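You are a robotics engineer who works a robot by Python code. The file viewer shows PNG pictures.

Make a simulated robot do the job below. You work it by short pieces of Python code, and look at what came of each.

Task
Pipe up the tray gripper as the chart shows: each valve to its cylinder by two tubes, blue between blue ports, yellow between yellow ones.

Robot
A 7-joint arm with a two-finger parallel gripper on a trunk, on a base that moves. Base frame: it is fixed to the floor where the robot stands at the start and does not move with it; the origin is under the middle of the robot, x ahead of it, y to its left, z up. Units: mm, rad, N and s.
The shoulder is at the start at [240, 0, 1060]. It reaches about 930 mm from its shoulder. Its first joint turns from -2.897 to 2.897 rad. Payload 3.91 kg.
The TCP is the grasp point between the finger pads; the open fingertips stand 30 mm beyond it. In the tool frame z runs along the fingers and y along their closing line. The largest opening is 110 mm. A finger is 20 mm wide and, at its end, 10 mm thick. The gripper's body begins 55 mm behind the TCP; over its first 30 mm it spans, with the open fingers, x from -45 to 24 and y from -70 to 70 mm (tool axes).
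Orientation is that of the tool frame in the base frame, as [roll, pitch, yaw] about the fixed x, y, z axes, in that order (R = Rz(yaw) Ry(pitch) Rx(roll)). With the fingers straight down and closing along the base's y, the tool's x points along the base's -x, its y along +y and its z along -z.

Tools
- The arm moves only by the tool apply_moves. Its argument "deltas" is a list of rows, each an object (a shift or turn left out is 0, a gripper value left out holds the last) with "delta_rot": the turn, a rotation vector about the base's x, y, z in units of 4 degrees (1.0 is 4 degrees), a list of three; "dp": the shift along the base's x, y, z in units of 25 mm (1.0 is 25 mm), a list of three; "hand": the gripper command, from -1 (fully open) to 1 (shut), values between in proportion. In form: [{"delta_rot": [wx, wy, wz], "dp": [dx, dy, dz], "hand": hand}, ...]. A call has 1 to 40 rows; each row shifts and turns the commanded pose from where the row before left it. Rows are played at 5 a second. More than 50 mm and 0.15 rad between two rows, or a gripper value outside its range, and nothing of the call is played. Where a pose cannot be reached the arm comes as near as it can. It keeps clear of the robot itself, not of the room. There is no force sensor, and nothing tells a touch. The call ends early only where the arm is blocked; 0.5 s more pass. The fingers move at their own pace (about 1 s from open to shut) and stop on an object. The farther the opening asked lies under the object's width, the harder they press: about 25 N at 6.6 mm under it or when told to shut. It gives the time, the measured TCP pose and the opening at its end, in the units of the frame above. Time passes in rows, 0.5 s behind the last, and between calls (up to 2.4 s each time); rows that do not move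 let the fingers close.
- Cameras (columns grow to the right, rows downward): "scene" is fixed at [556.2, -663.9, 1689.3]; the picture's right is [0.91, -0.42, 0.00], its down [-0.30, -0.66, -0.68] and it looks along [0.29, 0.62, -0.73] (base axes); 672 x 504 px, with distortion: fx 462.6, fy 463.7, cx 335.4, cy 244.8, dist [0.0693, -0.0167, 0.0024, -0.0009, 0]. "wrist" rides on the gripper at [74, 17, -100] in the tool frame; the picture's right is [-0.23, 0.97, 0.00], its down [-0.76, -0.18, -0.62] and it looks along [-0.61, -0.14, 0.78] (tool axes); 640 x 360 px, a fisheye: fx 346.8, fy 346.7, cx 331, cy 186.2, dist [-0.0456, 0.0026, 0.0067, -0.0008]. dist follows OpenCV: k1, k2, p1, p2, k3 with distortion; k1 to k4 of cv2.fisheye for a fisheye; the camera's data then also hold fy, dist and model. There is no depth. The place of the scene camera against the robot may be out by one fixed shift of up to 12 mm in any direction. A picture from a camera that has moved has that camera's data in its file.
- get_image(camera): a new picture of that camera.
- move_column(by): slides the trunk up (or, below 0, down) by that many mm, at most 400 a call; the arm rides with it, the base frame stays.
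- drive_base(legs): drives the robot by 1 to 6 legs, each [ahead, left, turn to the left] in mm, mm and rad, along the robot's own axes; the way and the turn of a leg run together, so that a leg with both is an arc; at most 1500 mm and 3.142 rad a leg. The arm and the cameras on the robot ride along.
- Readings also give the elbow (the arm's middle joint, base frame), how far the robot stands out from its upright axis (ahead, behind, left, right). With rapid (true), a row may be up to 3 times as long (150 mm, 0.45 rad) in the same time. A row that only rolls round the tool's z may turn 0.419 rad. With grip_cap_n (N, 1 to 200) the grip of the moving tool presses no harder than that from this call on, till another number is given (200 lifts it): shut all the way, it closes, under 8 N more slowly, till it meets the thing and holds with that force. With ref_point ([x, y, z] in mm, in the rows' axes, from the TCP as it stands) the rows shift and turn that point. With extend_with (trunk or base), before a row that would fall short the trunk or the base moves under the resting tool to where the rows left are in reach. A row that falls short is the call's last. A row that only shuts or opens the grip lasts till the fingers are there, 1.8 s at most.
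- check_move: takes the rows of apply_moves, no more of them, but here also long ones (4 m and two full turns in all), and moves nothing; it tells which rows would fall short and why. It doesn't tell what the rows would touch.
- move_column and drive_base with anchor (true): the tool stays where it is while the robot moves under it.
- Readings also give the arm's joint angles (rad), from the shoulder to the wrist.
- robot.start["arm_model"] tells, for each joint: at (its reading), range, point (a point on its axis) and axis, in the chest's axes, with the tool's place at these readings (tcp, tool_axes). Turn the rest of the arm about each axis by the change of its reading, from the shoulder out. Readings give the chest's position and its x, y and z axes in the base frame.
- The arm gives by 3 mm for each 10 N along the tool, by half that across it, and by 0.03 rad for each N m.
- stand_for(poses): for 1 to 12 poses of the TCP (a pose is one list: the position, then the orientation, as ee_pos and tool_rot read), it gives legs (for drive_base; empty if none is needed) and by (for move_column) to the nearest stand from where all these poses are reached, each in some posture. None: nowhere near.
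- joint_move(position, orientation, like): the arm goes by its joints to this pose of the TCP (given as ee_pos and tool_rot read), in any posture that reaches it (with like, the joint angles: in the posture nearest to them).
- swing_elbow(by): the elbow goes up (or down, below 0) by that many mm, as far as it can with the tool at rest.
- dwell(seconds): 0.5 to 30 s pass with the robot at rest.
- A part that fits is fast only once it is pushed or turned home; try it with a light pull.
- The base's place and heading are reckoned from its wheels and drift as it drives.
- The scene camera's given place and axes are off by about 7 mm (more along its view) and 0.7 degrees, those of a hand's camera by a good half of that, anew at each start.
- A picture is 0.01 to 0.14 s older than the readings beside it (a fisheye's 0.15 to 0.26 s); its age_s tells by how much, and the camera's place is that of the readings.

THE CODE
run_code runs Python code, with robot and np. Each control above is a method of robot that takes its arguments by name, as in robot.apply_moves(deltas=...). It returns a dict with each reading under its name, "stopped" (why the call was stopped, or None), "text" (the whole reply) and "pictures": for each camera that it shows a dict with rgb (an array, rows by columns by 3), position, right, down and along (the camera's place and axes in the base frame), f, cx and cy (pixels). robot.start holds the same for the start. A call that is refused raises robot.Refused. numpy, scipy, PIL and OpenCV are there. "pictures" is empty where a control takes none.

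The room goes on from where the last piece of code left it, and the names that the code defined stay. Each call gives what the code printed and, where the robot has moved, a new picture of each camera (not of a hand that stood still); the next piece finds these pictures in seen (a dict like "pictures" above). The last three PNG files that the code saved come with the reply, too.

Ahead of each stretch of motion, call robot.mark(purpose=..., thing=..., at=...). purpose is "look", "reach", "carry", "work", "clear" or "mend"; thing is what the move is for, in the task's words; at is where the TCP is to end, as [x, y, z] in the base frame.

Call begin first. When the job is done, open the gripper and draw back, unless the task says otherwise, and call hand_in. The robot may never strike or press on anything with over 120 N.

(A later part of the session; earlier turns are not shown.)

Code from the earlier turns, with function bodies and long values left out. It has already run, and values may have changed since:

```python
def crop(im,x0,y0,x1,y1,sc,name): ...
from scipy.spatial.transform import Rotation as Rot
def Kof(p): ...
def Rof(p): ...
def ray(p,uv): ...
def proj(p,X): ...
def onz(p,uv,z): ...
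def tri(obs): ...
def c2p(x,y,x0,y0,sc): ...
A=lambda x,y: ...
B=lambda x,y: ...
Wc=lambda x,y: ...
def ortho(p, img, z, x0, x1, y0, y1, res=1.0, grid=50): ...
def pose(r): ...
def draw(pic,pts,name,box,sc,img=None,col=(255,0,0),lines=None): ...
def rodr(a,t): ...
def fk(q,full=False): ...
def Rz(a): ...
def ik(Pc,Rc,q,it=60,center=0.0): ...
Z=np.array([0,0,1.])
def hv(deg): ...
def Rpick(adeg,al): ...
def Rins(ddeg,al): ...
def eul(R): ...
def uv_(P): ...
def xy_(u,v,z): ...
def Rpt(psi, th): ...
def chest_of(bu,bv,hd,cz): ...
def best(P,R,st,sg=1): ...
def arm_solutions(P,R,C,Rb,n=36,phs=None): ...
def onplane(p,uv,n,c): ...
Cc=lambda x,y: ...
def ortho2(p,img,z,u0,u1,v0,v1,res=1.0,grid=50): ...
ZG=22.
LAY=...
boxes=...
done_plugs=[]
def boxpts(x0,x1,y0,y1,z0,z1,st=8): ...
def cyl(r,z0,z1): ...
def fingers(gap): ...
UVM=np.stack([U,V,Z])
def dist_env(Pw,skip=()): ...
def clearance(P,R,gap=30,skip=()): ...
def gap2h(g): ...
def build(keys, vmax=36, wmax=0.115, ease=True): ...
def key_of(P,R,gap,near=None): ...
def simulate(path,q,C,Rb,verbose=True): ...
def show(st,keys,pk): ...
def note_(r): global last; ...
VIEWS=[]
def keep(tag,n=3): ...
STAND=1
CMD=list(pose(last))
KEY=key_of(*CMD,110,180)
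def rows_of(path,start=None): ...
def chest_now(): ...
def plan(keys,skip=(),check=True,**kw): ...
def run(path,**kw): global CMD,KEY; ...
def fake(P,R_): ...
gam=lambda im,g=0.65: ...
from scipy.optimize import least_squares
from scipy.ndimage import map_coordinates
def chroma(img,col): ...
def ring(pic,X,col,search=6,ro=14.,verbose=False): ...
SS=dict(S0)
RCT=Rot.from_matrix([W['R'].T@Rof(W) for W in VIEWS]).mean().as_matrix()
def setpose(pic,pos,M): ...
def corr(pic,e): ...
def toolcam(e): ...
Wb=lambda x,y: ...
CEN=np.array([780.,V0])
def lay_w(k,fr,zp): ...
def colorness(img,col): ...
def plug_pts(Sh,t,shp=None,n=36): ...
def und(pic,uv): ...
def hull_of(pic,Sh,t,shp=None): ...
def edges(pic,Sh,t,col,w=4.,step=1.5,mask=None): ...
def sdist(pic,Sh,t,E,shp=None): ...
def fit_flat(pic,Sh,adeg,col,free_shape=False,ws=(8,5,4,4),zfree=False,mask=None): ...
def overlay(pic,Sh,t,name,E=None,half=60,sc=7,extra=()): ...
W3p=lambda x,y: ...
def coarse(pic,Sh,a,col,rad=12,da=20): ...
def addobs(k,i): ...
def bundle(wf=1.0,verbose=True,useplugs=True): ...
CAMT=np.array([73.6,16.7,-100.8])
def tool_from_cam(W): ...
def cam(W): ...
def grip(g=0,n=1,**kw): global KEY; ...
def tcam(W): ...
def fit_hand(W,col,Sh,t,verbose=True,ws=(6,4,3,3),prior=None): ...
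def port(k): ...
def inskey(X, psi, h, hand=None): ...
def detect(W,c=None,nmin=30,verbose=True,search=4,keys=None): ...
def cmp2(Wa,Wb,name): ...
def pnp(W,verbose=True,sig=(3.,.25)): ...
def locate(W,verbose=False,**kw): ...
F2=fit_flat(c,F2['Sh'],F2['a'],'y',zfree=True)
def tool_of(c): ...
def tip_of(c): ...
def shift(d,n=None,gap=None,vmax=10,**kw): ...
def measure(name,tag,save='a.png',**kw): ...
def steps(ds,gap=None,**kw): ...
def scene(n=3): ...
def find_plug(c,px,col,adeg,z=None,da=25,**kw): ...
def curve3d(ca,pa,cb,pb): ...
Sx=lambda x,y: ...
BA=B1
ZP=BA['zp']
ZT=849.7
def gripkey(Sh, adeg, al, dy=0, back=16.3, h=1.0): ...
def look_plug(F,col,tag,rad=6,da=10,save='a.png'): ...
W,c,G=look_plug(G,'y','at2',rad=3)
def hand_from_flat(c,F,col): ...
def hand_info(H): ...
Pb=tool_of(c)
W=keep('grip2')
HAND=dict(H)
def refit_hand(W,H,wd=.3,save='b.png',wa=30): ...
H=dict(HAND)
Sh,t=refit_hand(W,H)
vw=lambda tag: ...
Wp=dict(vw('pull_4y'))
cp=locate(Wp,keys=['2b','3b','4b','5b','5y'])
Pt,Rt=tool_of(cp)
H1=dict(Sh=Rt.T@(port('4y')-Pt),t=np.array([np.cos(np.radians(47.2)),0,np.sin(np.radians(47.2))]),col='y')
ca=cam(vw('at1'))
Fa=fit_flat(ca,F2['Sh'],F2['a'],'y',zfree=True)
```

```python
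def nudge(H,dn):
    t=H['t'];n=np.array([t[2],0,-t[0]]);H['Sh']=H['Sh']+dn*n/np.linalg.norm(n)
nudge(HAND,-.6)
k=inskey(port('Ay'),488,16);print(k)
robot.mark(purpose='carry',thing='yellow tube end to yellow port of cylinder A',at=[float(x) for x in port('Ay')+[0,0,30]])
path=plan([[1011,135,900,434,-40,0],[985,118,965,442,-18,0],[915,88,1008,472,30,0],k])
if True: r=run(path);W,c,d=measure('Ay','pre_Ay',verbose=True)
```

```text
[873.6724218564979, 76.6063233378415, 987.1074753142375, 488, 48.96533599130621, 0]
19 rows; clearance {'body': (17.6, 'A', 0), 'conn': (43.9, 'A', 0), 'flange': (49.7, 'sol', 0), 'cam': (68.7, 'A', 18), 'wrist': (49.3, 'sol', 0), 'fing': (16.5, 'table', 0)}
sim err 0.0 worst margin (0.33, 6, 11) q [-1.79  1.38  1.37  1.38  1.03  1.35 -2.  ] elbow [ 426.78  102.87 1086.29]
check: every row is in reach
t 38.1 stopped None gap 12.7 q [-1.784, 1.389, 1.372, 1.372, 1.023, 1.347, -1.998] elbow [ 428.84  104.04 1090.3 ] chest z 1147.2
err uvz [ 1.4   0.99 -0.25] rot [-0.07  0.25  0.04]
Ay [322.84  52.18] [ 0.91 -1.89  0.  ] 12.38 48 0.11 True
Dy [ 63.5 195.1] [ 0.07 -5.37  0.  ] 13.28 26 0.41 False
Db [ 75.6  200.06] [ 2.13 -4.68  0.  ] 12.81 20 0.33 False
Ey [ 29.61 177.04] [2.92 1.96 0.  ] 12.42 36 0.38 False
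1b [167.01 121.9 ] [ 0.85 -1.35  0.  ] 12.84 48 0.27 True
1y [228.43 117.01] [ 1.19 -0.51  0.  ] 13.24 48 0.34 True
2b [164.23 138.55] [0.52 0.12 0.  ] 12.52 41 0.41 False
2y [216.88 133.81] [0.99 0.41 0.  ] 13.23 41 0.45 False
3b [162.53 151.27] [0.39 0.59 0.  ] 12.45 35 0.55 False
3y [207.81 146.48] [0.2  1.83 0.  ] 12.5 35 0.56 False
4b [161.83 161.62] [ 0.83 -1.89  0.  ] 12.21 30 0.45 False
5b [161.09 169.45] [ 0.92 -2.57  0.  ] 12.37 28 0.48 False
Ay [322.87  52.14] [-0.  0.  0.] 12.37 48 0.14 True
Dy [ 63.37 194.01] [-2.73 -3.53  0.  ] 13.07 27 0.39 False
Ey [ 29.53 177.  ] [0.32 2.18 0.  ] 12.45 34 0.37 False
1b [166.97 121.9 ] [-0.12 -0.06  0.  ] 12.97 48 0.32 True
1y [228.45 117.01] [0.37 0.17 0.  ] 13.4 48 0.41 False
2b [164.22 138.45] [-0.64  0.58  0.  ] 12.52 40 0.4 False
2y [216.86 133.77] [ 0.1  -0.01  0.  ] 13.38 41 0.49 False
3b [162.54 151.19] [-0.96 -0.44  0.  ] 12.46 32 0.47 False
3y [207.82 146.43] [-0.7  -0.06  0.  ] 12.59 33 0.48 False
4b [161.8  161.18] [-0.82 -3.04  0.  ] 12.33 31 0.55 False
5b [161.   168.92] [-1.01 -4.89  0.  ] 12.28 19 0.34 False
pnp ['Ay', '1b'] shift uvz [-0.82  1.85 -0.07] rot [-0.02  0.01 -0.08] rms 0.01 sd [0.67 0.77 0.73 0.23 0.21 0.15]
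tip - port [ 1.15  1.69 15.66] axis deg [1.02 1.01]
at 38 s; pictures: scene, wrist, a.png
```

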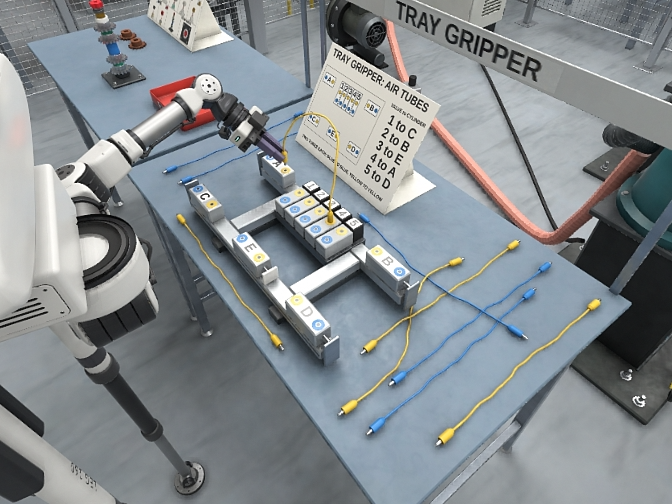

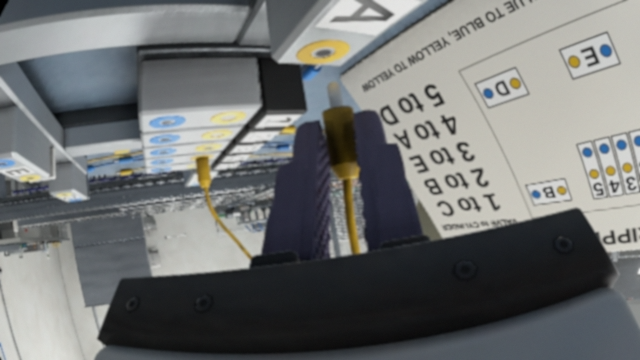

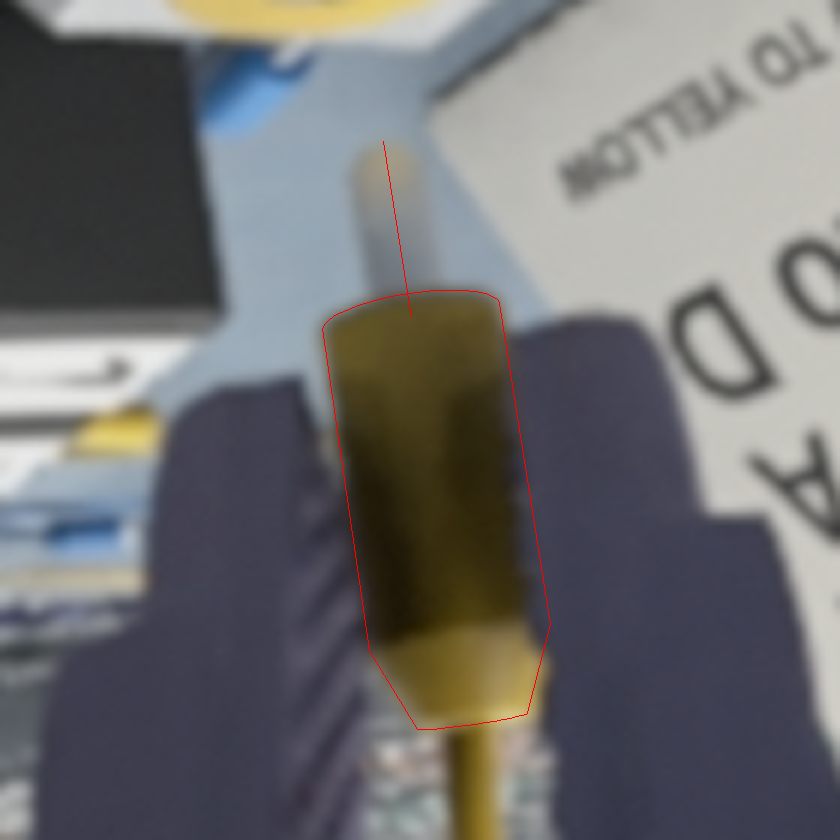

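```python
RR=12.0
AN=np.linspace(0,2*np.pi,64,endpoint=False);CIRC=np.c_[np.cos(AN),np.sin(AN),0*AN]
def ring_edges(c,k,w=2.5):
    Cn=colorness(c['rgb'],k[1]);X=port(k)
    if (X-c['position'])@c['along']<20: return None
    Q=proj(c,X+RR*CIRC);Qi=proj(c,X+8.8*CIRC);T=np.roll(Q,-1,0)-np.roll(Q,1,0);ds=np.linalg.norm(T,axis=1)/2;T/=2*ds[:,None];N=np.c_[T[:,1],-T[:,0]]
    N*=np.sign(np.sum(N*(Q-Q.mean(0)),1))[:,None];wi=np.sum((Q-Qi)*N,1)
    if wi.min()<0.55: return None
    ok=(Q.min(1)>w+1)&(Q[:,0]<638-w)&(Q[:,1]<300)
    if ok.sum()<10: return None
    lev=map_coordinates(Cn,Qi[ok].T[::-1],order=1);ref=np.percentile(lev,70)
    if ref<28: return None
    out=[]
    for j in np.where(ok)[0]:
        o=np.arange(-min(max(wi[j],1.2),w+1),w+.01,.2);P=Q[j]+o[:,None]*N[j];pr=map_coordinates(Cn,P.T[::-1],order=1,mode='nearest')
        a=pr[:len(pr)//2].max();b=pr[-3:].mean()
        if a<.55*ref or a-b<.5*ref or b>.35*ref: continue
        h=(a+b)/2;i=np.where((pr[:-1]>=h)&(pr[1:]<h))[0]
        if len(i)!=1: continue
        i=i[0];out.append([*(P[i]+.2*N[j]*(pr[i]-h)/(pr[i]-pr[i+1])),*N[j],*(X+RR*CIRC[j]),np.sqrt(min(ds[j],2)/2),wi[j]])
    return np.array(out) if len(out)>=12 else None
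def pnp2(W,c1,keys=None,sig=(2.5,.2),verbose=True,excl=()):
    c0=cam(W);c=c1
    v=np.r_[Rof(c0).T@(c1['position']-c0['position']),np.degrees(Rot.from_matrix(Rof(c0).T@Rof(c1)).as_rotvec()),0,0]
    for w in(3.5,2.5,2.5):
        Es={k:e for k in (keys or LAY) if k not in done_plugs and k not in excl for e in [ring_edges(c,k,w)] if e is not None}
        if not Es: print('no ring edges');return c1
        E=np.concatenate(list(Es.values()));isb=np.concatenate([[k[1]=='b']*len(e) for k,e in Es.items()])
        thin=np.clip(E[:,8]/2.5,.25,1)
        def rs(v):
            d=np.sum((E[:,:2]-proj(corr(c0,v[:6]),E[:,4:7]))*E[:,2:4],1)-np.where(isb,v[6],v[7])
            return np.r_[d*E[:,7]*thin/.3,v[:3]/sig[0],v[3:6]/sig[1],(v[6:]-RB)/.08]
        f=least_squares(rs,v,loss='cauchy');v=f.x;c=corr(c0,v[:6])
    if verbose: print('pnp2',{k:len(e) for k,e in Es.items()},'shift',uv_(c['position']-c0['position']),'rot',v[3:6],'bias',v[6:],'med %.2f'%(np.median(abs(f.fun[:-8]))*.3),'sd',np.sqrt(np.diag(np.linalg.inv(f.jac.T@f.jac)))[:3])
    return c
RB=np.array([0.,0.])
done_plugs.remove('4y')
for tg in['pre_4y','near_4y','in_4y','home2_4y']:
    w=dict(vw(tg));c1=locate(w);c2=pnp2(w,c1)
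    for cc in(c1,c2):
        Pt,Rt=tool_of(cc);print('   ',tg,'port in tool',Rt.T@(port('4y')-Pt))
done_plugs.append('4y')
c2=pnp2(W,c);T,t=tip_of(c2);print(uv_(T-port('Ay')))
```

```text
pnp ['1b', '2b', '2y', '3b', '3y', '4b', '4y', '5y'] shift uvz [-0.08  0.42 -1.82] rot [-0.1   0.05 -0.08] rms 0.09 sd [0.28 0.3  0.26 0.1  0.08 0.09]
pnp2 {'Ay': 64, 'By': 14, 'Cy': 38, '1b': 57, '1y': 64, '2b': 64, '2y': 64, '3b': 64, '3y': 64, '4b': 57, '4y': 64, '5y': 64} shift [-0.38  0.42 -1.72] rot [-0.12 -0.03 -0.11] bias [0.05 0.11] med 0.10 sd [0.11 0.1  0.11]
    pre_4y port in tool [25.86  0.88 60.86]
    pre_4y port in tool [25.8   0.85 61.05]
pnp ['1b', '2b', '3b', '3y', '4b', '4y', '5y'] shift uvz [ 0.62  0.43 -0.58] rot [0.02 0.02 0.03] rms 0.13 sd [0.26 0.26 0.22 0.1  0.09 0.08]
pnp2 {'Ay': 63, 'By': 14, 'Cy': 30, '1b': 52, '1y': 64, '2b': 64, '2y': 64, '3b': 64, '3y': 64, '4b': 64, '4y': 64, '5b': 24, '5y': 64} shift [ 0.24  0.41 -0.56] rot [-0.03 -0.05 -0.04] bias [0.09 0.16] med 0.10 sd [0.1  0.09 0.09]
    near_4y port in tool [17.92  1.08 52.34]
    near_4y port in tool [17.85  1.04 52.54]
pnp ['1b', '2b', '3b', '4b', '4y', '5b', '5y'] shift uvz [ 0.17  0.17 -0.89] rot [ 0.05 -0.02 -0.11] rms 0.18 sd [0.17 0.24 0.17 0.1  0.06 0.08]
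pnp2 {'Cy': 21, '1b': 49, '1y': 59, '2b': 64, '2y': 64, '3b': 64, '3y': 34, '4b': 64, '4y': 59, '5b': 47, '5y': 64} shift [ 0.17  0.23 -1.12] rot [-0.01  0.   -0.14] bias [0.14 0.15] med 0.10 sd [0.09 0.08 0.09]
    in_4y port in tool [11.24 -0.33 43.08]
    in_4y port in tool [11.29 -0.36 42.95]
pnp ['3b', '4b', '5b', '5y'] shift uvz [-1.31  0.38 -0.85] rot [ 0.12 -0.03 -0.09] rms 0.02 sd [0.14 0.21 0.14 0.1  0.06 0.07]
pnp2 {'1b': 55, '1y': 60, '2b': 63, '2y': 64, '3b': 64, '3y': 32, '4b': 64, '4y': 22, '5b': 64, '5y': 64} shift [-1.18  0.49 -1.28] rot [-0.03  0.05 -0.11] bias [0.18 0.17] med 0.11 sd [0.08 0.07 0.08]
    home2_4y port in tool [ 4.83 -0.34 36.27]
    home2_4y port in tool [ 5.02 -0.39 36.02]
pnp2 {'Ay': 64, 'Eb': 28, 'Ey': 64, '1b': 64, '1y': 64, '2b': 58, '2y': 60, '3b': 54, '3y': 58, '4b': 44} shift [-1.75  2.41  0.14] rot [-0.07  0.17  0.02] bias [0.28 0.31] med 0.06 sd [0.2  0.25 0.31]
[ 0.65  2.44 16.08]
at 38 s; pictures: none, as the robot has not moved
```

```python
RB=np.array([.2,.22])
def measure(name,tag,save='a.png',excl=(),W=None,**kw):
    W=W or keep(tag);c=locate(W,**kw);c=pnp2(W,c,excl=excl);T,t=tip_of(c);d=uv_(T-port(name))
    fw=-hv(KEY[3]);print('tip - port',d,'(away from camera %.2f, sideways %.2f)'%(d@fw,d@np.cross(Z,fw)),'axis deg',np.degrees(uv_(t)[:2]))
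    if save: overlay(c,T-14*t,t,save,extra=[port(name)],half=70,sc=5)
    return W,c,d
d=np.array([.8,2.2,16])
steps([[-d[0]*.7,-d[1]*.7,-5],[-d[0]*.3,-d[1]*.3,-5],[0,0,-2.5]]);W,c,d=measure('Ay','near_Ay')
```

```text
t 38.9 stopped None gap 12.7 q [-1.792, 1.372, 1.386, 1.382, 1.033, 1.335, -1.99] elbow [ 425.46  102.37 1080.6 ] chest z 1147.2
err uvz [ 0.62 -0.03 -1.05] rot [-0.1   0.27 -0.06]
pnp ['Ay'] shift uvz [0.86 0.48 0.19] rot [-0.    0.02  0.01] rms 0.00 sd [0.67 1.15 2.85 0.24 0.25 0.25]
pnp2 {'Ab': 13, 'Ay': 61, 'Eb': 28, '1b': 61, '1y': 64, '2b': 56, '2y': 58, '3b': 48, '3y': 54} shift [0.46 2.31 0.65] rot [-0.16 -0.19 -0.13] bias [0.24 0.25] med 0.08 sd [0.22 0.27 0.31]
tip - port [-0.55 -1.15  3.52] (away from camera 0.56, sideways -1.14) axis deg [0.95 0.85]
at 39 s; pictures: scene, wrist, a.png
```

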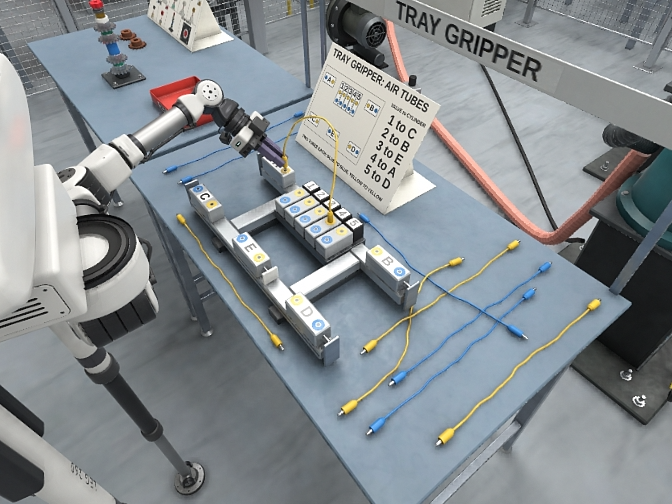

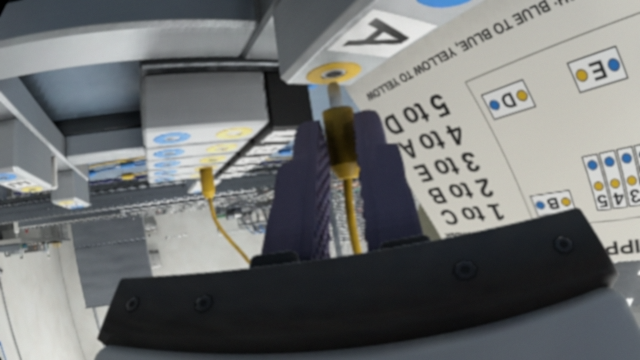

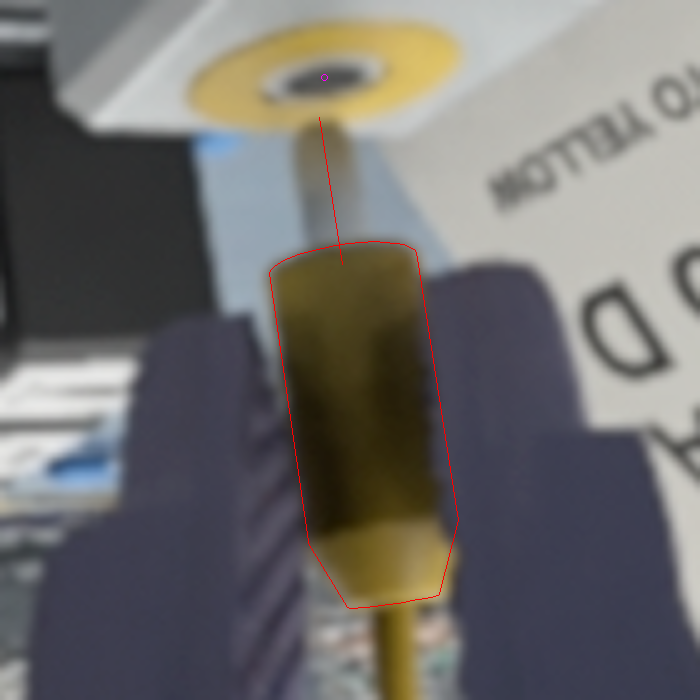

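```python
def insert(name,d,k=.7,excl=()):
    robot.mark(purpose='work',thing='push tube end home in port '+name,at=[float(x) for x in port(name)+[0,0,30]])
    tot=d[2]+7;h1=min(max(d[2]-1,.5),2.5)
    steps([[-d[0]*k,-d[1]*k,-h1]]+[[0,0,-(tot-h1)/3]]*3);W,c,e=measure(name,'in_'+name,save='a.png',excl=excl)
    if e[2]>-4 or np.hypot(*e[:2])>2.6: print('NOT ENTERED?');return e
    return press(name,e,excl)
def press(name,e,excl=()):
    rest=e[2]+14.3+6.3-max(0,e[2]+7)*.5
    steps([[0,0,-rest*f] for f in(.26,.24,.2,.17,.13)]);W,c,e1=measure(name,'home_'+name,save=None,excl=excl)
    if e1[2]>-13.6: print('NOT HOME?');return e1
    steps([[0,0,3.2],[0,0,3.2],[0,0,2.4]]);W,c,e2=measure(name,'pull_'+name,save='b.png',excl=excl)
    print('HOLDS' if e2[2]-e1[2]<.5 else 'CAME UP');return e2
e=insert('Ay',d)
```

```text
t 40.1 stopped None gap 12.7 q [-1.798, 1.356, 1.395, 1.384, 1.042, 1.321, -1.974] elbow [ 424.93  104.45 1073.  ] chest z 1147.2
err uvz [-0.27  0.52  1.36] rot [ 0.11 -0.26  0.22]
pnp ['Ab'] shift uvz [ 0.    0.39 -0.4 ] rot [ 0.01  0.   -0.  ] rms 0.00 sd [1.13 1.5  2.46 0.25 0.25 0.25]
pnp2 {'Ab': 42, 'Ay': 54, 'Eb': 30, '1b': 57, '1y': 62, '2b': 52, '2y': 56} shift [-0.06  1.27 -0.17] rot [-0.18 -0.2  -0.27] bias [0.21 0.25] med 0.10 sd [0.17 0.19 0.15]
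tip - port [-0.05  0.08 -5.47] (away from camera -0.10, sideways 0.01) axis deg [1.6  0.88]
t 41.3 stopped None gap 12.7 q [-1.796, 1.34, 1.4, 1.374, 1.04, 1.316, -1.957] elbow [ 422.31   96.43 1070.4 ] chest z 1146.9
err uvz [-0.11  1.2   8.53] rot [-0.3  -0.89  0.25]
!! time_s: 41.3
ee_pos: [819.2, 285.6, 972.7]
tool_rot: [3.133, 0.87, 2.464]
finger_gap: 12.7
joint angles: [-1.796, 1.34, 1.4, 1.374, 1.04, 1.316, -1.957]
elbow: [388.8, 191.0, 1070.4]
joints allow a turn about the tool's z of: [5.061, -1.571]
trunk travel left (down, up): [-661.0, 21.0]
robot x, y, heading: [195.2, -156.4, -0.008]
stands out: [657.0, 340.0, 602.0, 340.0]
chest position: [331.0, -156.9, 1146.9]
chest axes: [[1.0, -0.0046, 0.0013], [0.0046, 1.0, 0.0008], [-0.0013, -0.0008, 1.0]]
pnp ['Ab', 'Ay'] shift uvz [-1.35  1.86 -1.55] rot [ 0.03 -0.03  0.  ] rms 0.01 sd [0.6  0.54 0.36 0.19 0.21 0.22]
pnp2 {'Ab': 64, 'Ay': 51, '1b': 52, '1y': 58, '2b': 30, '2y': 35} shift [-1.02  1.95 -1.31] rot [ 0.1  -0.15 -0.21] bias [0.17 0.22] med 0.11 sd [0.2  0.23 0.17]
tip - port [  0.2   -0.03 -13.94] (away from camera 0.14, sideways 0.14) axis deg [1.88 0.57]
t 42.0 stopped None gap 12.8 q [-1.798, 1.349, 1.401, 1.379, 1.044, 1.318, -1.965] elbow [ 425.58  100.28 1071.4 ] chest z 1146.6
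err uvz [0.25 1.01 0.03] rot [-0.08 -0.26  0.28]
pnp ['Ab', 'Ay'] shift uvz [-0.48  2.24 -0.82] rot [-0.08  0.07 -0.06] rms 0.03 sd [0.63 0.57 0.39 0.2  0.22 0.23]
pnp2 {'Ab': 64, 'Ay': 51, '1b': 52, '1y': 60, '2b': 39, '2y': 35} shift [ 0.4   2.62 -1.12] rot [-0.27 -0.28 -0.24] bias [0.17 0.18] med 0.10 sd [0.19 0.24 0.17]
tip - port [  0.21   0.15 -13.99] (away from camera 0.01, sideways 0.26) axis deg [1.43 0.62]
HOLDS
at 42 s; pictures: scene, wrist, a.png, b.png
```

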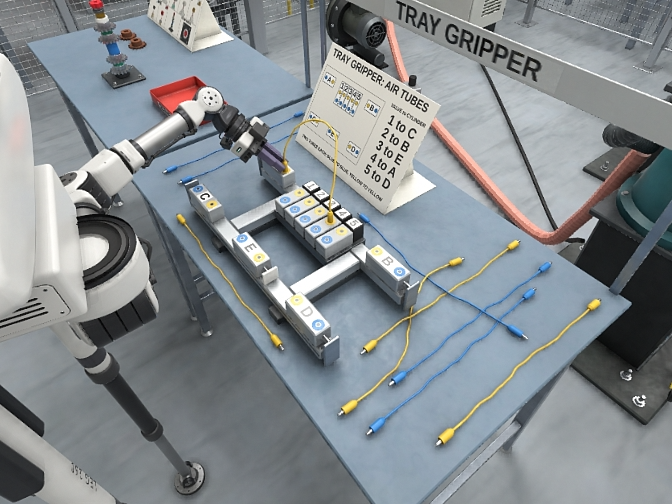

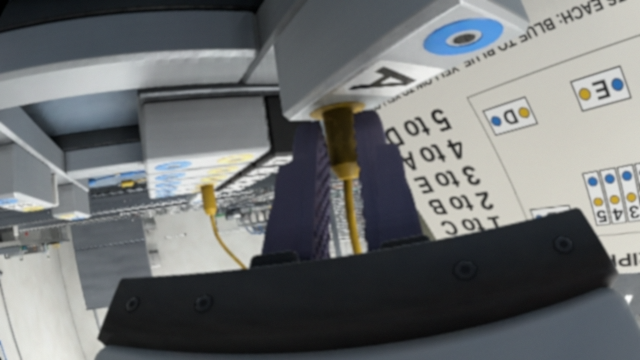

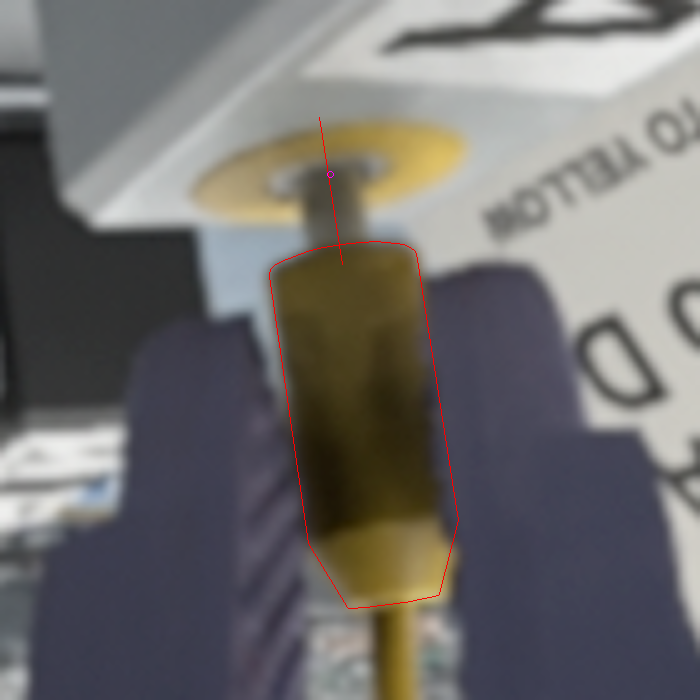

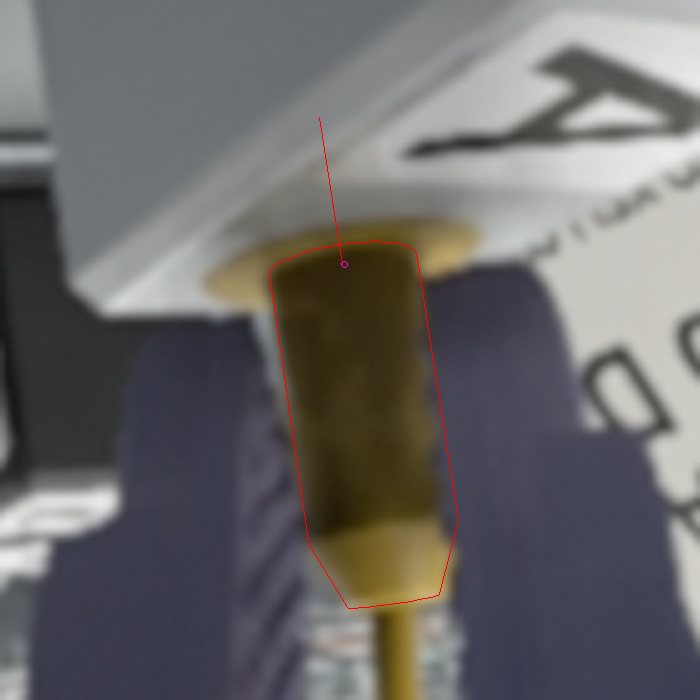

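```python
steps([[0,0,1.4],[0,0,1.2]]);W,c,e=measure('Ay','pull2_Ay',save=None)
def bez(P0,P1,P2,P3,n=50):
    t=np.linspace(0,1,n)[:,None];return (1-t)**3*P0+3*t*(1-t)**2*P1+3*t*t*(1-t)*P2+t**3*P3
def clen(C): return np.linalg.norm(np.diff(C,axis=0),axis=1).sum()
from scipy.optimize import brentq
def arch(a,b,L=430,lean=(0,0)):
    A_=np.r_[LAY[a],ZP+30];B_=np.r_[LAY[b],ZP+30];f=lambda h:bez(A_,A_+np.r_[lean,h],B_+np.r_[lean,h],B_)
    return f(brentq(lambda h:clen(f(h))-L,1,500))
TUBES={'4y':arch('4y','Ay')}
Sc=scene();draw(Sc,[],'a.png',(230,80,430,280),4,lines=[TUBES['4y']@UVM]);print(TUBES['4y'][:,2].max())
def segd(P,A_,B_):
    d=B_-A_;t=np.clip((P-A_)@d/(d@d),0,1);return np.linalg.norm(P-A_-t[:,None]*d,axis=1)
def boxd(Q,lo,hi):
    d=np.maximum(np.array(lo)-Q,Q-np.array(hi));return np.linalg.norm(np.maximum(d,0),axis=1)+np.minimum(d.max(1),0)
def tube_clear(P,R_,gap,joints=None,skip=()):
    out=(999,'','')
    for k,Cv in TUBES.items():
        if k in skip: continue
        Pw=Cv@UVM;Q=(Pw-P)@R_;Qa=Q*1;Qa[:,1]=abs(Qa[:,1])
        ds={'body':boxd(Q,[-25,-72,-128],[25,72,-55]),'conn':boxd(Q,[-45,-40,-115],[-25,40,-55]),'fing':np.minimum(boxd(Qa,[-10,gap/2,-55],[10,gap/2+16,5]),boxd(Qa,[-10,gap/2,5],[10,gap/2+10,30])),
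            'flange':segd(Q,np.array([0,0,-150.]),np.array([0,0,-190.]))-50,'wrist':np.linalg.norm(Q-[0,0,-205],axis=1)-65,'cam':np.minimum(boxd((Q-CAMT)@RCT,[-20,-20,-35],[20,20,2]),boxd(Q,[45,5,-165],[90,30,-125]))}
        if joints is not None:
            ds['fore']=segd(Pw,joints[3],joints[5])-48;ds['upper']=segd(Pw,joints[1],joints[3])-52;ds['elbow']=np.linalg.norm(Pw-joints[3],axis=1)-65
        for n,d in ds.items():
            if d.min()-2<out[0]: out=(round(float(d.min()-2),1),k,n)
    return out
def arm_clear(j):
    t=np.linspace(0,1,9)[:,None];out=(999,'')
    for a,b,r_ in((j[1],j[3],55),(j[3],j[5],50),(j[3],j[3]+[0,0,1e-3],65)):
        d=dist_env(a+t*(b-a));k=min(d,key=d.get)
        if d[k]-r_<out[0]: out=(round(float(d[k]-r_),1),k)
    return out
def assess(path,q,C,Rb,skip=(),tskip=(),every=1):
    qs,err,wm=simulate(path,q,C,Rb,False);worst={};tw=(999,);aw=(999,)
    for i,(P,R_,g,d) in enumerate(path):
        if i%every and i<len(path)-1: continue
        for n,(c,k) in clearance(P,R_,max(g,13),skip).items():
            if n not in worst or c<worst[n][0]: worst[n]=(c,k,i)
        j=fk(qs[i],True)[2]@Rb.T+C;t=tube_clear(P,R_,max(g,13),j,tskip);a=arm_clear(j)
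        if t[0]<tw[0]: tw=(*t,i)
        if a[0]<aw[0]: aw=(*a,i)
    print('%d rows; hand'%len(path),{k:v for k,v in worst.items() if v[0]<35},'| tubes',tw,'| arm',aw,'| ik err %.1f margin'%err,wm,'q',qs[-1],'elbow',uv_(j[3]).round())
    return qs[-1]
def plan(keys,skip=(),tskip=(),check=True,**kw):
    path=build([KEY]+list(keys),**kw);assess(path,np.array(last['joint angles']),*chest_now(),skip,tskip)
    if check:
        pp=path if len(path)<=40 else path[1::2]
        t=robot.check_move(deltas=rows_of(pp))['text'];print('check:',t)
        global OKAY;OKAY='every row is in reach' in t
    return path
def dry(st,q,seq,**kw):
    C,Rb=chest_of(*st);print('--- stand',st)
    for name,keys in seq:
        print(name,end=': ');q=assess(build(keys),q,C,Rb,every=2,**kw)
    return q
print(uv_([195,-156,0]),KEY)
```

```text
t 42.6 stopped None gap 12.8 q [-1.796, 1.353, 1.403, 1.381, 1.047, 1.318, -1.97] elbow [ 423.16  101.78 1075.8 ] chest z 1146.6
err uvz [-0.65  1.53 -2.77] rot [0.17 0.06 0.33]
pnp ['Ab'] shift uvz [-0.29  0.75 -1.71] rot [ 0.02  0.   -0.01] rms 0.00 sd [1.24 1.39 2.66 0.25 0.25 0.25]
pnp2 {'Ab': 64, 'Ay': 51, '1b': 52, '1y': 56, '2b': 37, '2y': 50} shift [ 0.13  1.28 -1.96] rot [-0.24 -0.25 -0.19] bias [0.18 0.21] med 0.10 sd [0.19 0.22 0.16]
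tip - port [  0.25   0.13 -13.98] (away from camera 0.05, sideways 0.27) axis deg [1.27 0.91]
1128.4701813169697
[ 153.88 -196.68    0.  ] [873.2590348807136, 75.20913939501735, 961.129352873119, 488.00000000000006, 48.96533599130621, 0.0]
at 43 s; pictures: scene, wrist, a.png
```

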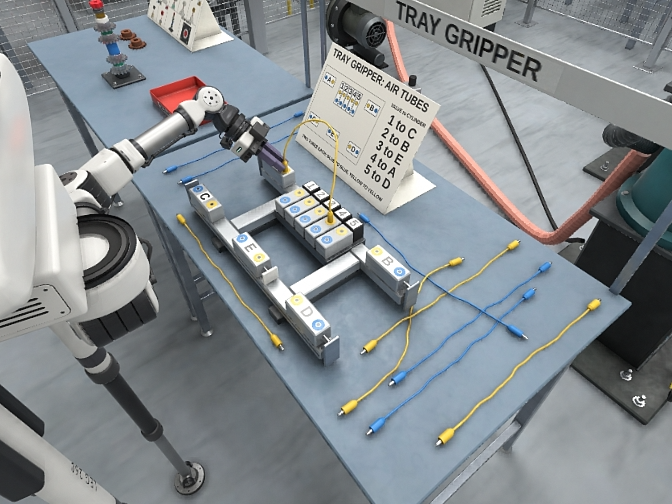

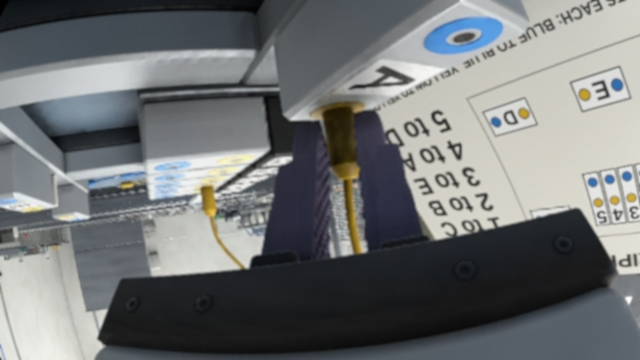

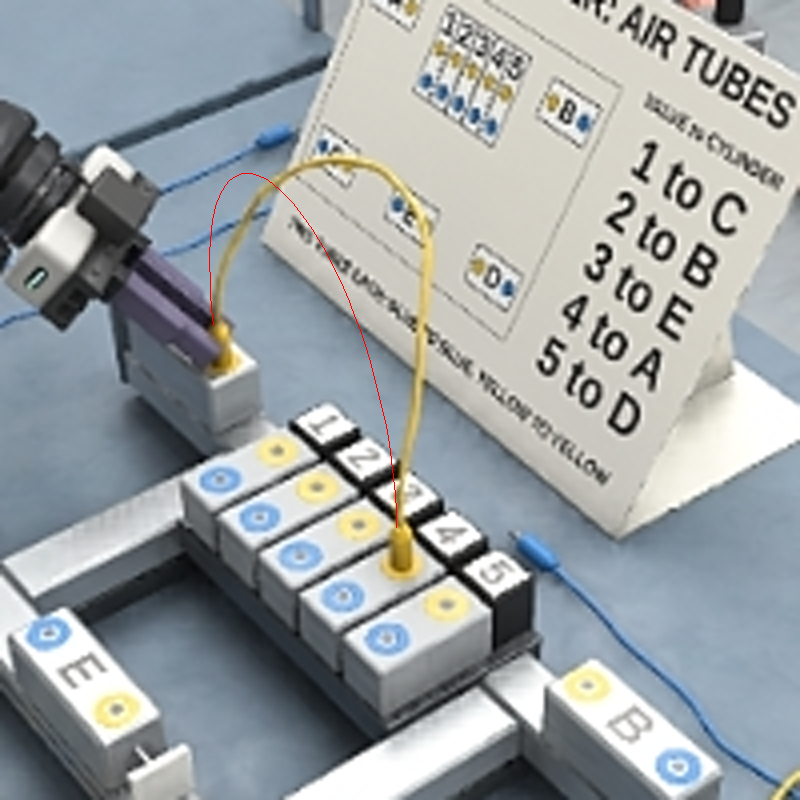

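```python
TUBES={'4y':arch('4y','Ay',lean=(85,0))};done_plugs.append('Ay')
draw(Sc,[],'a.png',(230,80,430,280),4,lines=[TUBES['4y']@UVM])
def out_keys(k,back=22,up=45,gap=24):
    k=np.array(k,float);b=uv_(-Rpt(k[3],k[4])[:,2]);return [[*(k[:3]+b*back+[0,0,3]),k[3],k[4],gap],[*(k[:3]+b*(back+23)+[0,0,up]),k[3],k[4]-6,gap+6]]
K0=list(KEY);K0[5]=24
Kmid=[745,70,1090,430,10,32]
q1=assess(build([K0]+out_keys(K0)+[Kmid]),np.array(last['joint angles']),*chest_now(),skip=('pAy',),tskip=('4y',))
def ik_(name,d,h=0,th=43): return [LAY[name][0]+6*np.cos(np.radians(d)),LAY[name][1]+6*np.sin(np.radians(d)),ZP+15+h,d,th,13]
for st in[(130,-450,-13.3,1147),(110,-520,-13.3,1147)]:
    Km=[745+st[0]-154,70+st[1]+197,1090,430,10,32]
    Y3b=[1052,-374,863,348,-47,28];B1a=[985,-121,863,440,-47,28]
    seq=[('Y3b',[Km,[930,-350,1050,375,-25,32],[1045,-372,905,348,-47,30],Y3b]),
     ('3y',[Y3b,[1048,-400,905,345,-44,13],[930,-420,1010,300,-10,13],[840,-250,1040,235,25,13],ik_('3y',200,32),ik_('3y',200)]),
     ('B1a',[ik_('3y',200)]+out_keys(ik_('3y',200))+[[800,-260,1130,300,0,30],[960,-260,1080,400,-30,30],[985,-190,960,435,-46,30],[985,-125,900,440,-47,30],B1a]),
     ('Bb',[B1a,[983,-135,900,440,-45,13],[965,-250,1000,445,-15,13],[900,-350,1020,465,30,13],ik_('Bb',475,32),ik_('Bb',475)]),
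     ('Y5a',[ik_('Bb',475)]+out_keys(ik_('Bb',475))+[[760,-450,1120,360,0,30],[750,-600,1000,230,-30,30],[745,-635,900,180,-47,30],[745,-635,863,180,-47,30]]),
     ('By',[[745,-635,863,180,-47,30],[745,-635,900,180,-45,13],[770,-480,1030,185,0,13],[850,-310,1020,195,35,13],ik_('By',200,32),ik_('By',200)]),
     ('Y5b',[ik_('By',200)]+out_keys(ik_('By',200))+[[800,-450,1130,270,0,30],[1080,-560,1000,320,-35,30],[1130,-560,863,325,-47,30]]),
     ('2y',[[1130,-560,863,325,-47,30],[1050,-520,1000,310,-20,13],[830,-330,1150,250,10,13],[820,-120,1080,205,35,13],ik_('2y',190,32),ik_('2y',190)])]
    dry(st,q1,seq)
```

```text
15 rows; hand {'fing': (5.2, 'pAy', 0)} | tubes (999,) | arm (110.4, 'C', 0) | ik err 0.0 margin (0.22, 6, 12) q [-1.86  1.83  1.39  1.64  1.12  1.78 -1.32] elbow [ 403.   96. 1247.]
--- stand (130, -450, -13.3, 1147)
Y3b: 19 rows; hand {'body': (14.7, 'B', 18), 'conn': (15.7, 'B', 18), 'flange': (-1.5, 'B', 18), 'wrist': (5.0, 'B', 18), 'fing': (0.5, 'table', 18)} | tubes (120.9, '4y', 'fore', 18) | arm (21.8, 'B', 18) | ik err 0.0 margin (0.25, 6, 0) q [-1.32  1.33  1.66  1.53  2.09  0.69 -0.4 ] elbow [ 554. -212. 1059.]
3y: 30 rows; hand {'body': (22.9, 'B', 0), 'conn': (15.7, 'B', 0), 'flange': (9.3, 'B', 0), 'cam': (30.3, 'E', 29), 'wrist': (20.2, 'B', 0), 'fing': (-0.0, 'valves', 29)} | tubes (7.4, '4y', 'fing', 26) | arm (37.2, 'B', 0) | ik err 0.0 margin (0.3, 2, 19) q [-1.94  1.57  1.64  1.87  2.04  0.88  2.45] elbow [ 346. -143. 1144.]
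B1a: 46 rows; hand {'body': (-15.6, 'sol', 45), 'conn': (13.6, 'sol', 45), 'flange': (14.7, 'sol', 45), 'wrist': (23.9, 'B', 45), 'fing': (0.5, 'table', 45)} | tubes (16.8, '4y', 'fing', 0) | arm (37.1, 'B', 45) | ik err 0.0 margin (0.2, 2, 15) q [-1.11  1.56  1.94  1.12  2.25  1.37 -1.84] elbow [ 615. -248. 1132.]
Bb: 19 rows; hand {'body': (-15.1, 'sol', 0), 'conn': (13.8, 'sol', 0), 'flange': (27.3, 'sol', 0), 'cam': (24.8, 'p4y', 18), 'fing': (-3.0, 'B', 18)} | tubes (33.3, '4y', 'cam', 18) | arm (52.6, 'B', 0) | ik err 0.0 margin (0.31, 6, 8) q [-1.62  1.33  1.41  1.67  1.21  1.27 -2.21] elbow [ 458. -166. 1067.]
Y5a: 53 rows; hand {'conn': (32.9, 'table', 52), 'cam': (22.3, 'p4y', 0), 'fing': (0.5, 'table', 52)} | tubes (31.2, '4y', 'cam', 0) | arm (75.4, 'D', 52) | ik err 0.0 margin (0.1, 6, 50) q [-0.75  1.42  1.74  1.48  1.02  1.85  2.12] elbow [ 687. -360. 1086.]
By: 18 rows; hand {'fing': (-3.0, 'B', 17)} | tubes (103.1, '4y', 'body', 17) | arm (88.1, 'D', 0) | ik err 0.0 margin (0.16, 6, 0) q [-1.72  1.57  1.64  2.16  2.3   1.17  1.95] elbow [ 426. -149. 1143.]
Y5b: 31 rows; hand {'conn': (32.9, 'table', 30), 'fing': (0.5, 'table', 30)} | tubes (115.2, '4y', 'body', 0) | arm (35.2, 'B', 30) | ik err 0.0 margin (0.21, 2, 13) q [-0.87  1.32  1.55  1.12  1.66  0.67  0.19] elbow [ 663. -326. 1059.]
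2y: 29 rows; hand {'cam': (29.1, 'E', 28), 'fing': (-0.0, 'valves', 28)} | tubes (47.1, '4y', 'body', 28) | arm (54.2, 'B', 0) | ik err 0.0 margin (0.03, 7, 28) q [-1.95  1.43  1.51  1.69  1.82  0.91  2.97] elbow [ 342. -147. 1097.]
--- stand (110, -520, -13.3, 1147)
Y3b: 19 rows; hand {'body': (14.7, 'B', 18), 'conn': (15.7, 'B', 18), 'flange': (-1.5, 'B', 18), 'wrist': (5.0, 'B', 18), 'fing': (0.5, 'table', 18)} | tubes (123.2, '4y', 'wrist', 18) | arm (21.8, 'B', 18) | ik err 0.0 margin (0.24, 6, 0) q [-1.32  1.3   1.57  1.33  1.88  0.69 -0.06] elbow [ 534. -284. 1051.]
3y: 30 rows; hand {'body': (22.9, 'B', 0), 'conn': (15.7, 'B', 0), 'flange': (9.3, 'B', 0), 'cam': (30.3, 'E', 29), 'wrist': (20.2, 'B', 0), 'fing': (-0.0, 'valves', 29)} | tubes (7.4, '4y', 'fing', 26) | arm (37.2, 'B', 0) | ik err 0.0 margin (0.29, 7, 28) q [-1.88  1.54  1.61  1.61  1.89  0.83  2.71] elbow [ 348. -213. 1136.]
B1a: 46 rows; hand {'body': (-15.6, 'sol', 45), 'conn': (13.6, 'sol', 45), 'flange': (14.7, 'sol', 45), 'wrist': (23.9, 'B', 45), 'fing': (0.5, 'table', 45)} | tubes (16.8, '4y', 'fing', 0) | arm (34.7, 'B', 45) | ik err 0.0 margin (0.22, 2, 15) q [-1.05  1.51  1.92  0.78  2.23  1.21 -1.64] elbow [ 611. -337. 1113.]
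Bb: 19 rows; hand {'body': (-15.1, 'sol', 0), 'conn': (13.8, 'sol', 0), 'flange': (27.3, 'sol', 0), 'cam': (24.8, 'p4y', 18), 'fing': (-3.0, 'B', 18)} | tubes (33.3, '4y', 'cam', 18) | arm (50.3, 'B', 0) | ik err 0.0 margin (0.29, 6, 9) q [-1.57  1.34  1.37  1.42  1.16  1.38 -2.03] elbow [ 454. -239. 1072.]
Y5a: 53 rows; hand {'conn': (32.9, 'table', 52), 'cam': (22.3, 'p4y', 0), 'fing': (0.5, 'table', 52)} | tubes (31.2, '4y', 'cam', 0) | arm (90.5, 'D', 52) | ik err 0.0 margin (0.05, 6, 50) q [-0.85  1.46  1.79  1.44  1.03  1.9   2.26] elbow [ 652. -397. 1101.]
By: 18 rows; hand {'fing': (-3.0, 'B', 17)} | tubes (103.1, '4y', 'body', 17) | arm (103.2, 'D', 0) | ik err 0.0 margin (0.11, 6, 0) q [-1.76  1.54  1.62  1.99  2.22  1.06  2.15] elbow [ 391. -217. 1135.]
Y5b: 31 rows; hand {'conn': (32.9, 'table', 30), 'fing': (0.5, 'table', 30)} | tubes (115.2, '4y', 'body', 0) | arm (39.7, 'B', 30) | ik err 0.0 margin (0.22, 2, 12) q [-0.87  1.3   1.47  0.93  1.49  0.73  0.49] elbow [ 641. -395. 1056.]
2y: 29 rows; hand {'cam': (29.1, 'E', 28), 'fing': (-0.0, 'valves', 28)} | tubes (47.1, '4y', 'body', 28) | arm (57.6, 'B', 0) | ik err 65.1 margin (0.0, 7, 25) q [-1.86  1.51  1.56  1.39  1.58  0.82  3.  ] elbow [ 357. -214. 1124.]
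at 43 s; pictures: a.png
```

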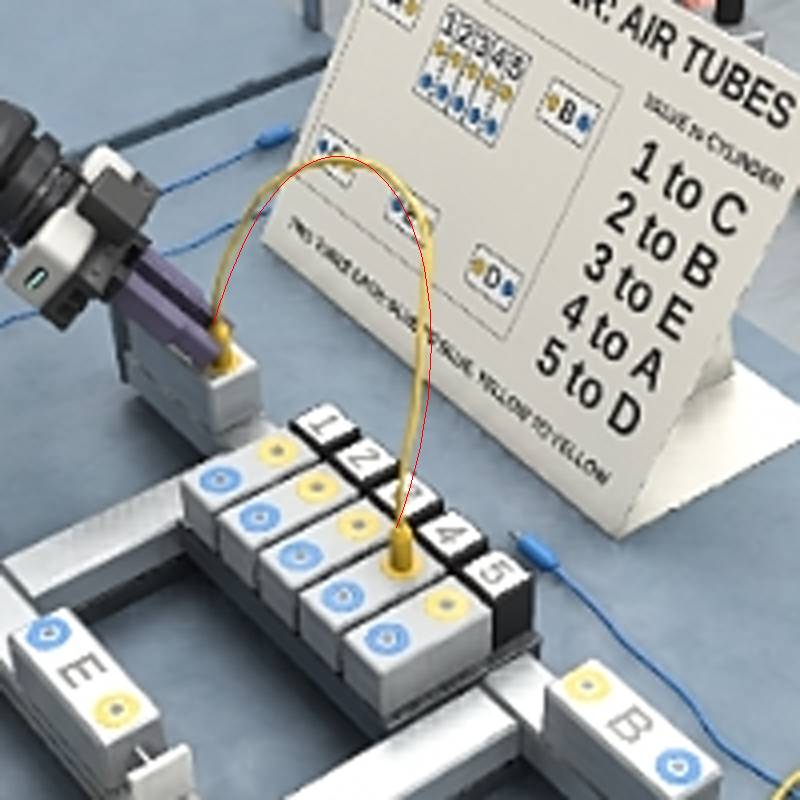

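```python
def release_rows(dz=-2.4,gap=24):
    k=np.array(KEY,float);k[2]+=dz;R_=Rpt(k[3],k[4]);P=xy_(*k[:3])-ZG*R_[:,2];k2=k.copy();k2[5]=gap
    return [(P,R_,0,k),(P,R_,gap,k2)],list(k2)
def plan_out(name,keys,tskip=(),gap=24,back=22,up=45,**kw):
    pre,k=release_rows(gap=gap);path=pre+build([k]+out_keys(k,back,up,gap)+list(keys),**kw)
    assess(path[2:],np.array(last['joint angles']),*chest_now(),('p'+name,),tskip)
    pp=path if len(path)<=40 else path[1::2]
    t=robot.check_move(deltas=rows_of(pp))['text'];print('check:',t)
    global OKAY;OKAY='every row is in reach' in t
    return path
robot.mark(purpose='clear',thing='yellow tube end in cylinder A',at=[float(x) for x in xy_(745,70,1110)])
path=plan_out('Ay',[Kmid],tskip=('4y',))
def drive_to(u,v):
    global STAND,CMD,KEY
    x,y,h=last['robot x, y, heading'];d=Rz(h).T@(xy_(u,v,0)-[x,y,0]);r=robot.drive_base(legs=[[float(d[0]),float(d[1]),0]]);note_(r)
    STAND+=1;BA['fr']=np.r_[BA['fr'],BA['fr'][-1:]];P,R_=pose(r);KEY=key_of(P,R_,KEY[5],KEY[3]);CMD=[P,R_];print('base',uv_([*r['robot x, y, heading'][:2],0]),r['robot x, y, heading'][2],'key',np.round(KEY,1))
if OKAY:
    run(path);Wa=keep('way3')
    robot.mark(purpose='reach',thing='yellow tube for valve 3 to cylinder E',at=[float(x) for x in xy_(1040,-374,880)])
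    drive_to(130,-450);W=keep('drive2');c=locate(W,True)
```

```text
15 rows; hand {'fing': (5.2, 'pAy', 0)} | tubes (999,) | arm (108.4, 'C', 0) | ik err 0.0 margin (0.22, 6, 12) q [-1.86  1.83  1.39  1.64  1.12  1.78 -1.32] elbow [ 403.   96. 1247.]
check: every row is in reach
t 46.8 stopped None gap 31.8 q [-1.861, 1.838, 1.393, 1.642, 1.121, 1.766, -1.316] elbow [ 404.9    95.82 1249.3 ] chest z 1147.0
err uvz [ 0.62 -0.15 -1.37] rot [ 0.22 -0.34  0.12]
t 49.5 stopped None gap 31.8 q [-1.861, 1.836, 1.393, 1.641, 1.121, 1.766, -1.318] elbow [ 378.27 -160.73 1247.5 ] chest z 1146.8
base [ 127.82 -450.8     0.  ] -0.009 key [ 720.1 -184.  1089.4  430.1    9.9   32. ]
By [535.9   36.56] [-0.71  4.44  0.  ] 12.26 48 0.05 True
Bb [547.87  94.2 ] [-0.79  4.28  0.  ] 12.12 48 0.06 True
Dy [336.62 130.64] [0.69 4.7  0.  ] 12.34 48 0.09 True
Db [372.31 174.2 ] [0.72 4.59 0.  ] 12.12 48 0.13 True
Ey [236.57  14.93] [0.7  3.66 0.  ] 12.29 36 0.02 True
By [535.9   36.56] [0.02 0.09 0.  ] 12.31 48 0.05 True
Bb [547.88  94.2 ] [-0.13 -0.3   0.  ] 12.15 47 0.05 True
Dy [336.61 130.65] [0.07 0.17 0.  ] 12.4 48 0.09 True
Db [372.3  174.22] [ 0.16 -0.26  0.  ] 12.17 48 0.13 True
Ey [236.56  14.92] [-0.07  0.06  0.  ] 12.39 36 0.03 True
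pnp ['By', 'Bb', 'Dy', 'Db', 'Ey'] shift uvz [ 0.28 -4.01  2.13] rot [ 0.11 -0.09 -0.1 ] rms 0.13 sd [0.96 0.69 0.4  0.11 0.15 0.09]
at 50 s; pictures: scene, wrist
```

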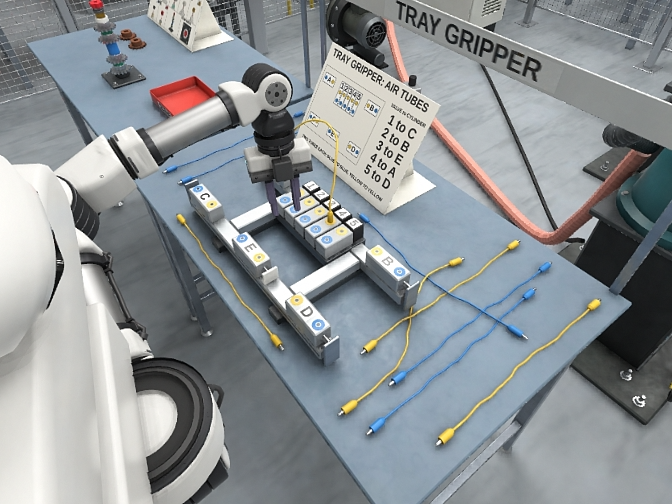

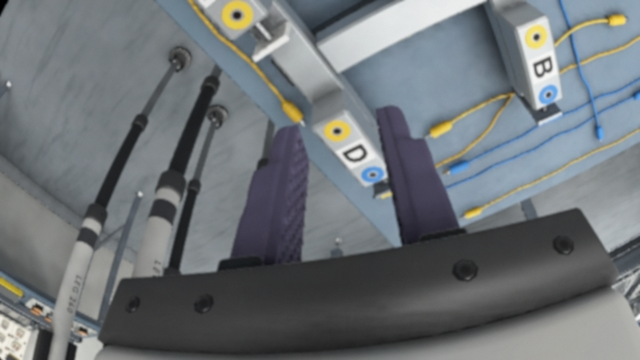

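```python
locate(Wa) if False else None
BA=bundle();ZP=BA['zp']
def to_lay(P,fr=None):
    fr=BA['fr'][STAND] if fr is None else fr;Q=np.atleast_2d(P)@UVM.T;a=np.radians(-fr[2]);d=Q[:,:2]-CEN-fr[:2]
    Q=Q.copy();Q[:,0]=CEN[0]+np.cos(a)*d[:,0]-np.sin(a)*d[:,1];Q[:,1]=CEN[1]+np.sin(a)*d[:,0]+np.cos(a)*d[:,1];return Q
def from_lay(Q,fr=None):
    fr=BA['fr'][STAND] if fr is None else fr;return np.array([lay_w(q,fr,q[2]) for q in np.atleast_2d(Q)]).squeeze()
def scene(n=3):
    d=dict(SS);d['rgb']=np.mean([robot.get_image(camera='scene')['pictures']['scene']['rgb'].astype(float) for i in range(n)],0).round().astype(np.uint8);c=corr(d,BA['es'])
    pos=from_lay(to_lay(c['position'],BA['fr'][0])[0]);return setpose(c,pos,Rz(np.radians(BA['fr'][STAND][2]-BA['fr'][0][2]))@Rof(c))
def dist_env(Pw,skip=()):
    Q=to_lay(Pw);out={}
    for n,b in boxes.items():
        if n in skip: continue
        out[n]=boxd(Q,b[0::2],b[1::2]).min()
    a=(Q[:,0]-1043)*.5+(Q[:,2]-ZT)*.866;nn=-(Q[:,0]-1043)*.866+(Q[:,2]-ZT)*.5
    d=np.c_[np.maximum(-a,a-308),np.maximum(-148-Q[:,1],Q[:,1]-285),np.maximum(nn,-nn-60)]
    out['chart']=np.min(np.linalg.norm(np.maximum(d,0),axis=1)+np.minimum(d.max(1),0))
    for k in done_plugs:
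        if 'p'+k in skip: continue
        d=np.c_[np.hypot(Q[:,0]-LAY[k][0],Q[:,1]-LAY[k][1])-6.5,Q[:,2]-(ZP+31)]
        out['p'+k]=np.min(np.linalg.norm(np.maximum(d,0),axis=1)+np.minimum(d.max(1),0))
    return out
for n in 'ABCDE': boxes[n]=boxes[n][:5]+(ZP+1,)
boxes['valves']=boxes['valves'][:5]+(ZP,);boxes['sol']=boxes['sol'][:5]+(ZP+5,)
def gripkey(Sh,adeg,al,dy=0,back=None,h=1.0):
    back=back or 20*np.cos(np.radians(al))+2.8
    R_=Rpt(adeg+dy-13.3,-al);corner=Sh-back*hv(adeg);corner[2]=Sh[2]-6.5+h
    return uv_(corner-R_@np.array([-10,0,30.])+ZG*R_[:,2])
def options(F,als=(47,42,37),dys=(-30,-20,-10,0,10,20,30)):
    for al in als:
        o=[]
        for dy in dys:
            k=gripkey(F['Sh'],F['a'],al,dy);R_=Rpt(F['a']-13.3+dy,-al);P=xy_(*k)-ZG*R_[:,2];cl=clearance(P,R_,30,('table',));n=min(cl,key=lambda n:cl[n][0]);t=tube_clear(P,R_,30)
            o.append('%d:%s/%s %.0f%s'%(dy,n,cl[n][1],cl[n][0],'' if t[0]>20 else ' T%.0f'%t[0]))
        print(al,' | '.join(o))
Sc=scene();F=find_plug(Sc,(456,262),'y',-12);F_=find_plug(cam(W),(618,20),'y',-12);options(F)
Fb=find_plug(Sc,(364,218),'b',87);options(Fb,als=(45,40,35),dys=(0,5,10,15,20,25))
```

```text
cam [-3.54 -0.39  0.83  0.07 -0.06  0.03] sd [0.3  0.44 0.56 0.07 0.09 0.08] 
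scene [ 7.17 -6.31  2.62 -0.36 -0.3   0.15] 
zp 941.22 (0.58) zplug 856.81 (0.94) 
frames [[ 1.94  0.16 -0.1 ]
 [-2.93  3.25 -0.26]
 [-2.6   7.72 -0.29]] fp [-0.05 -0.51  1.35] camT [ 74.2   13.2  -99.92]
{'start': 0.28, 'drive1': 0.16, 'way1': 0.2, 'pre_4y': 0.09, 'near_4y': 0.12, 'way2': 0.16, 'pre_Ay': 0.04, 'near_Ay': 0.02, 'in_Ay': 0.01, 'home_Ay': 0.03, 'pull_Ay': 0.06, 'pull2_Ay': 0.01, 'drive2': 0.16, 'scene': 0.13, 'fing': 0.51}
plug shoulder [1068.29 -372.14  856.2 ] a -14.0 rms 0.09 23
plug shoulder [1067.06 -371.16  856.2 ] a -12.5 rms 0.11 32
47 -30:body/B 16 | -20:wrist/B 11 | -10:wrist/B 9 | 0:flange/B 5 | 10:flange/B 3 | 20:flange/B 3 | 30:flange/B 7
42 -30:body/B 26 | -20:body/B 24 | -10:flange/B 24 | 0:flange/B 20 | 10:flange/B 18 | 20:flange/B 18 | 30:flange/B 21
37 -30:body/B 36 | -20:body/B 35 | -10:conn/B 33 | 0:conn/B 33 | 10:flange/B 31 | 20:flange/B 31 | 30:conn/B 32
plug shoulder [ 984.85 -108.43  856.2 ] a 88.0 rms 0.12 20
45 0:body/sol -1 | 5:body/sol 3 | 10:body/sol 7 | 15:body/sol 11 | 20:body/chart 14 | 25:body/chart 8
40 0:body/sol -1 | 5:body/sol 3 | 10:body/sol 6 | 15:body/sol 9 | 20:body/sol 13 | 25:body/chart 9
35 0:body/sol -1 | 5:body/sol 2 | 10:body/sol 5 | 15:body/sol 8 | 20:body/sol 11 | 25:body/chart 10
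at 50 s; pictures: none, as the robot has not moved
```

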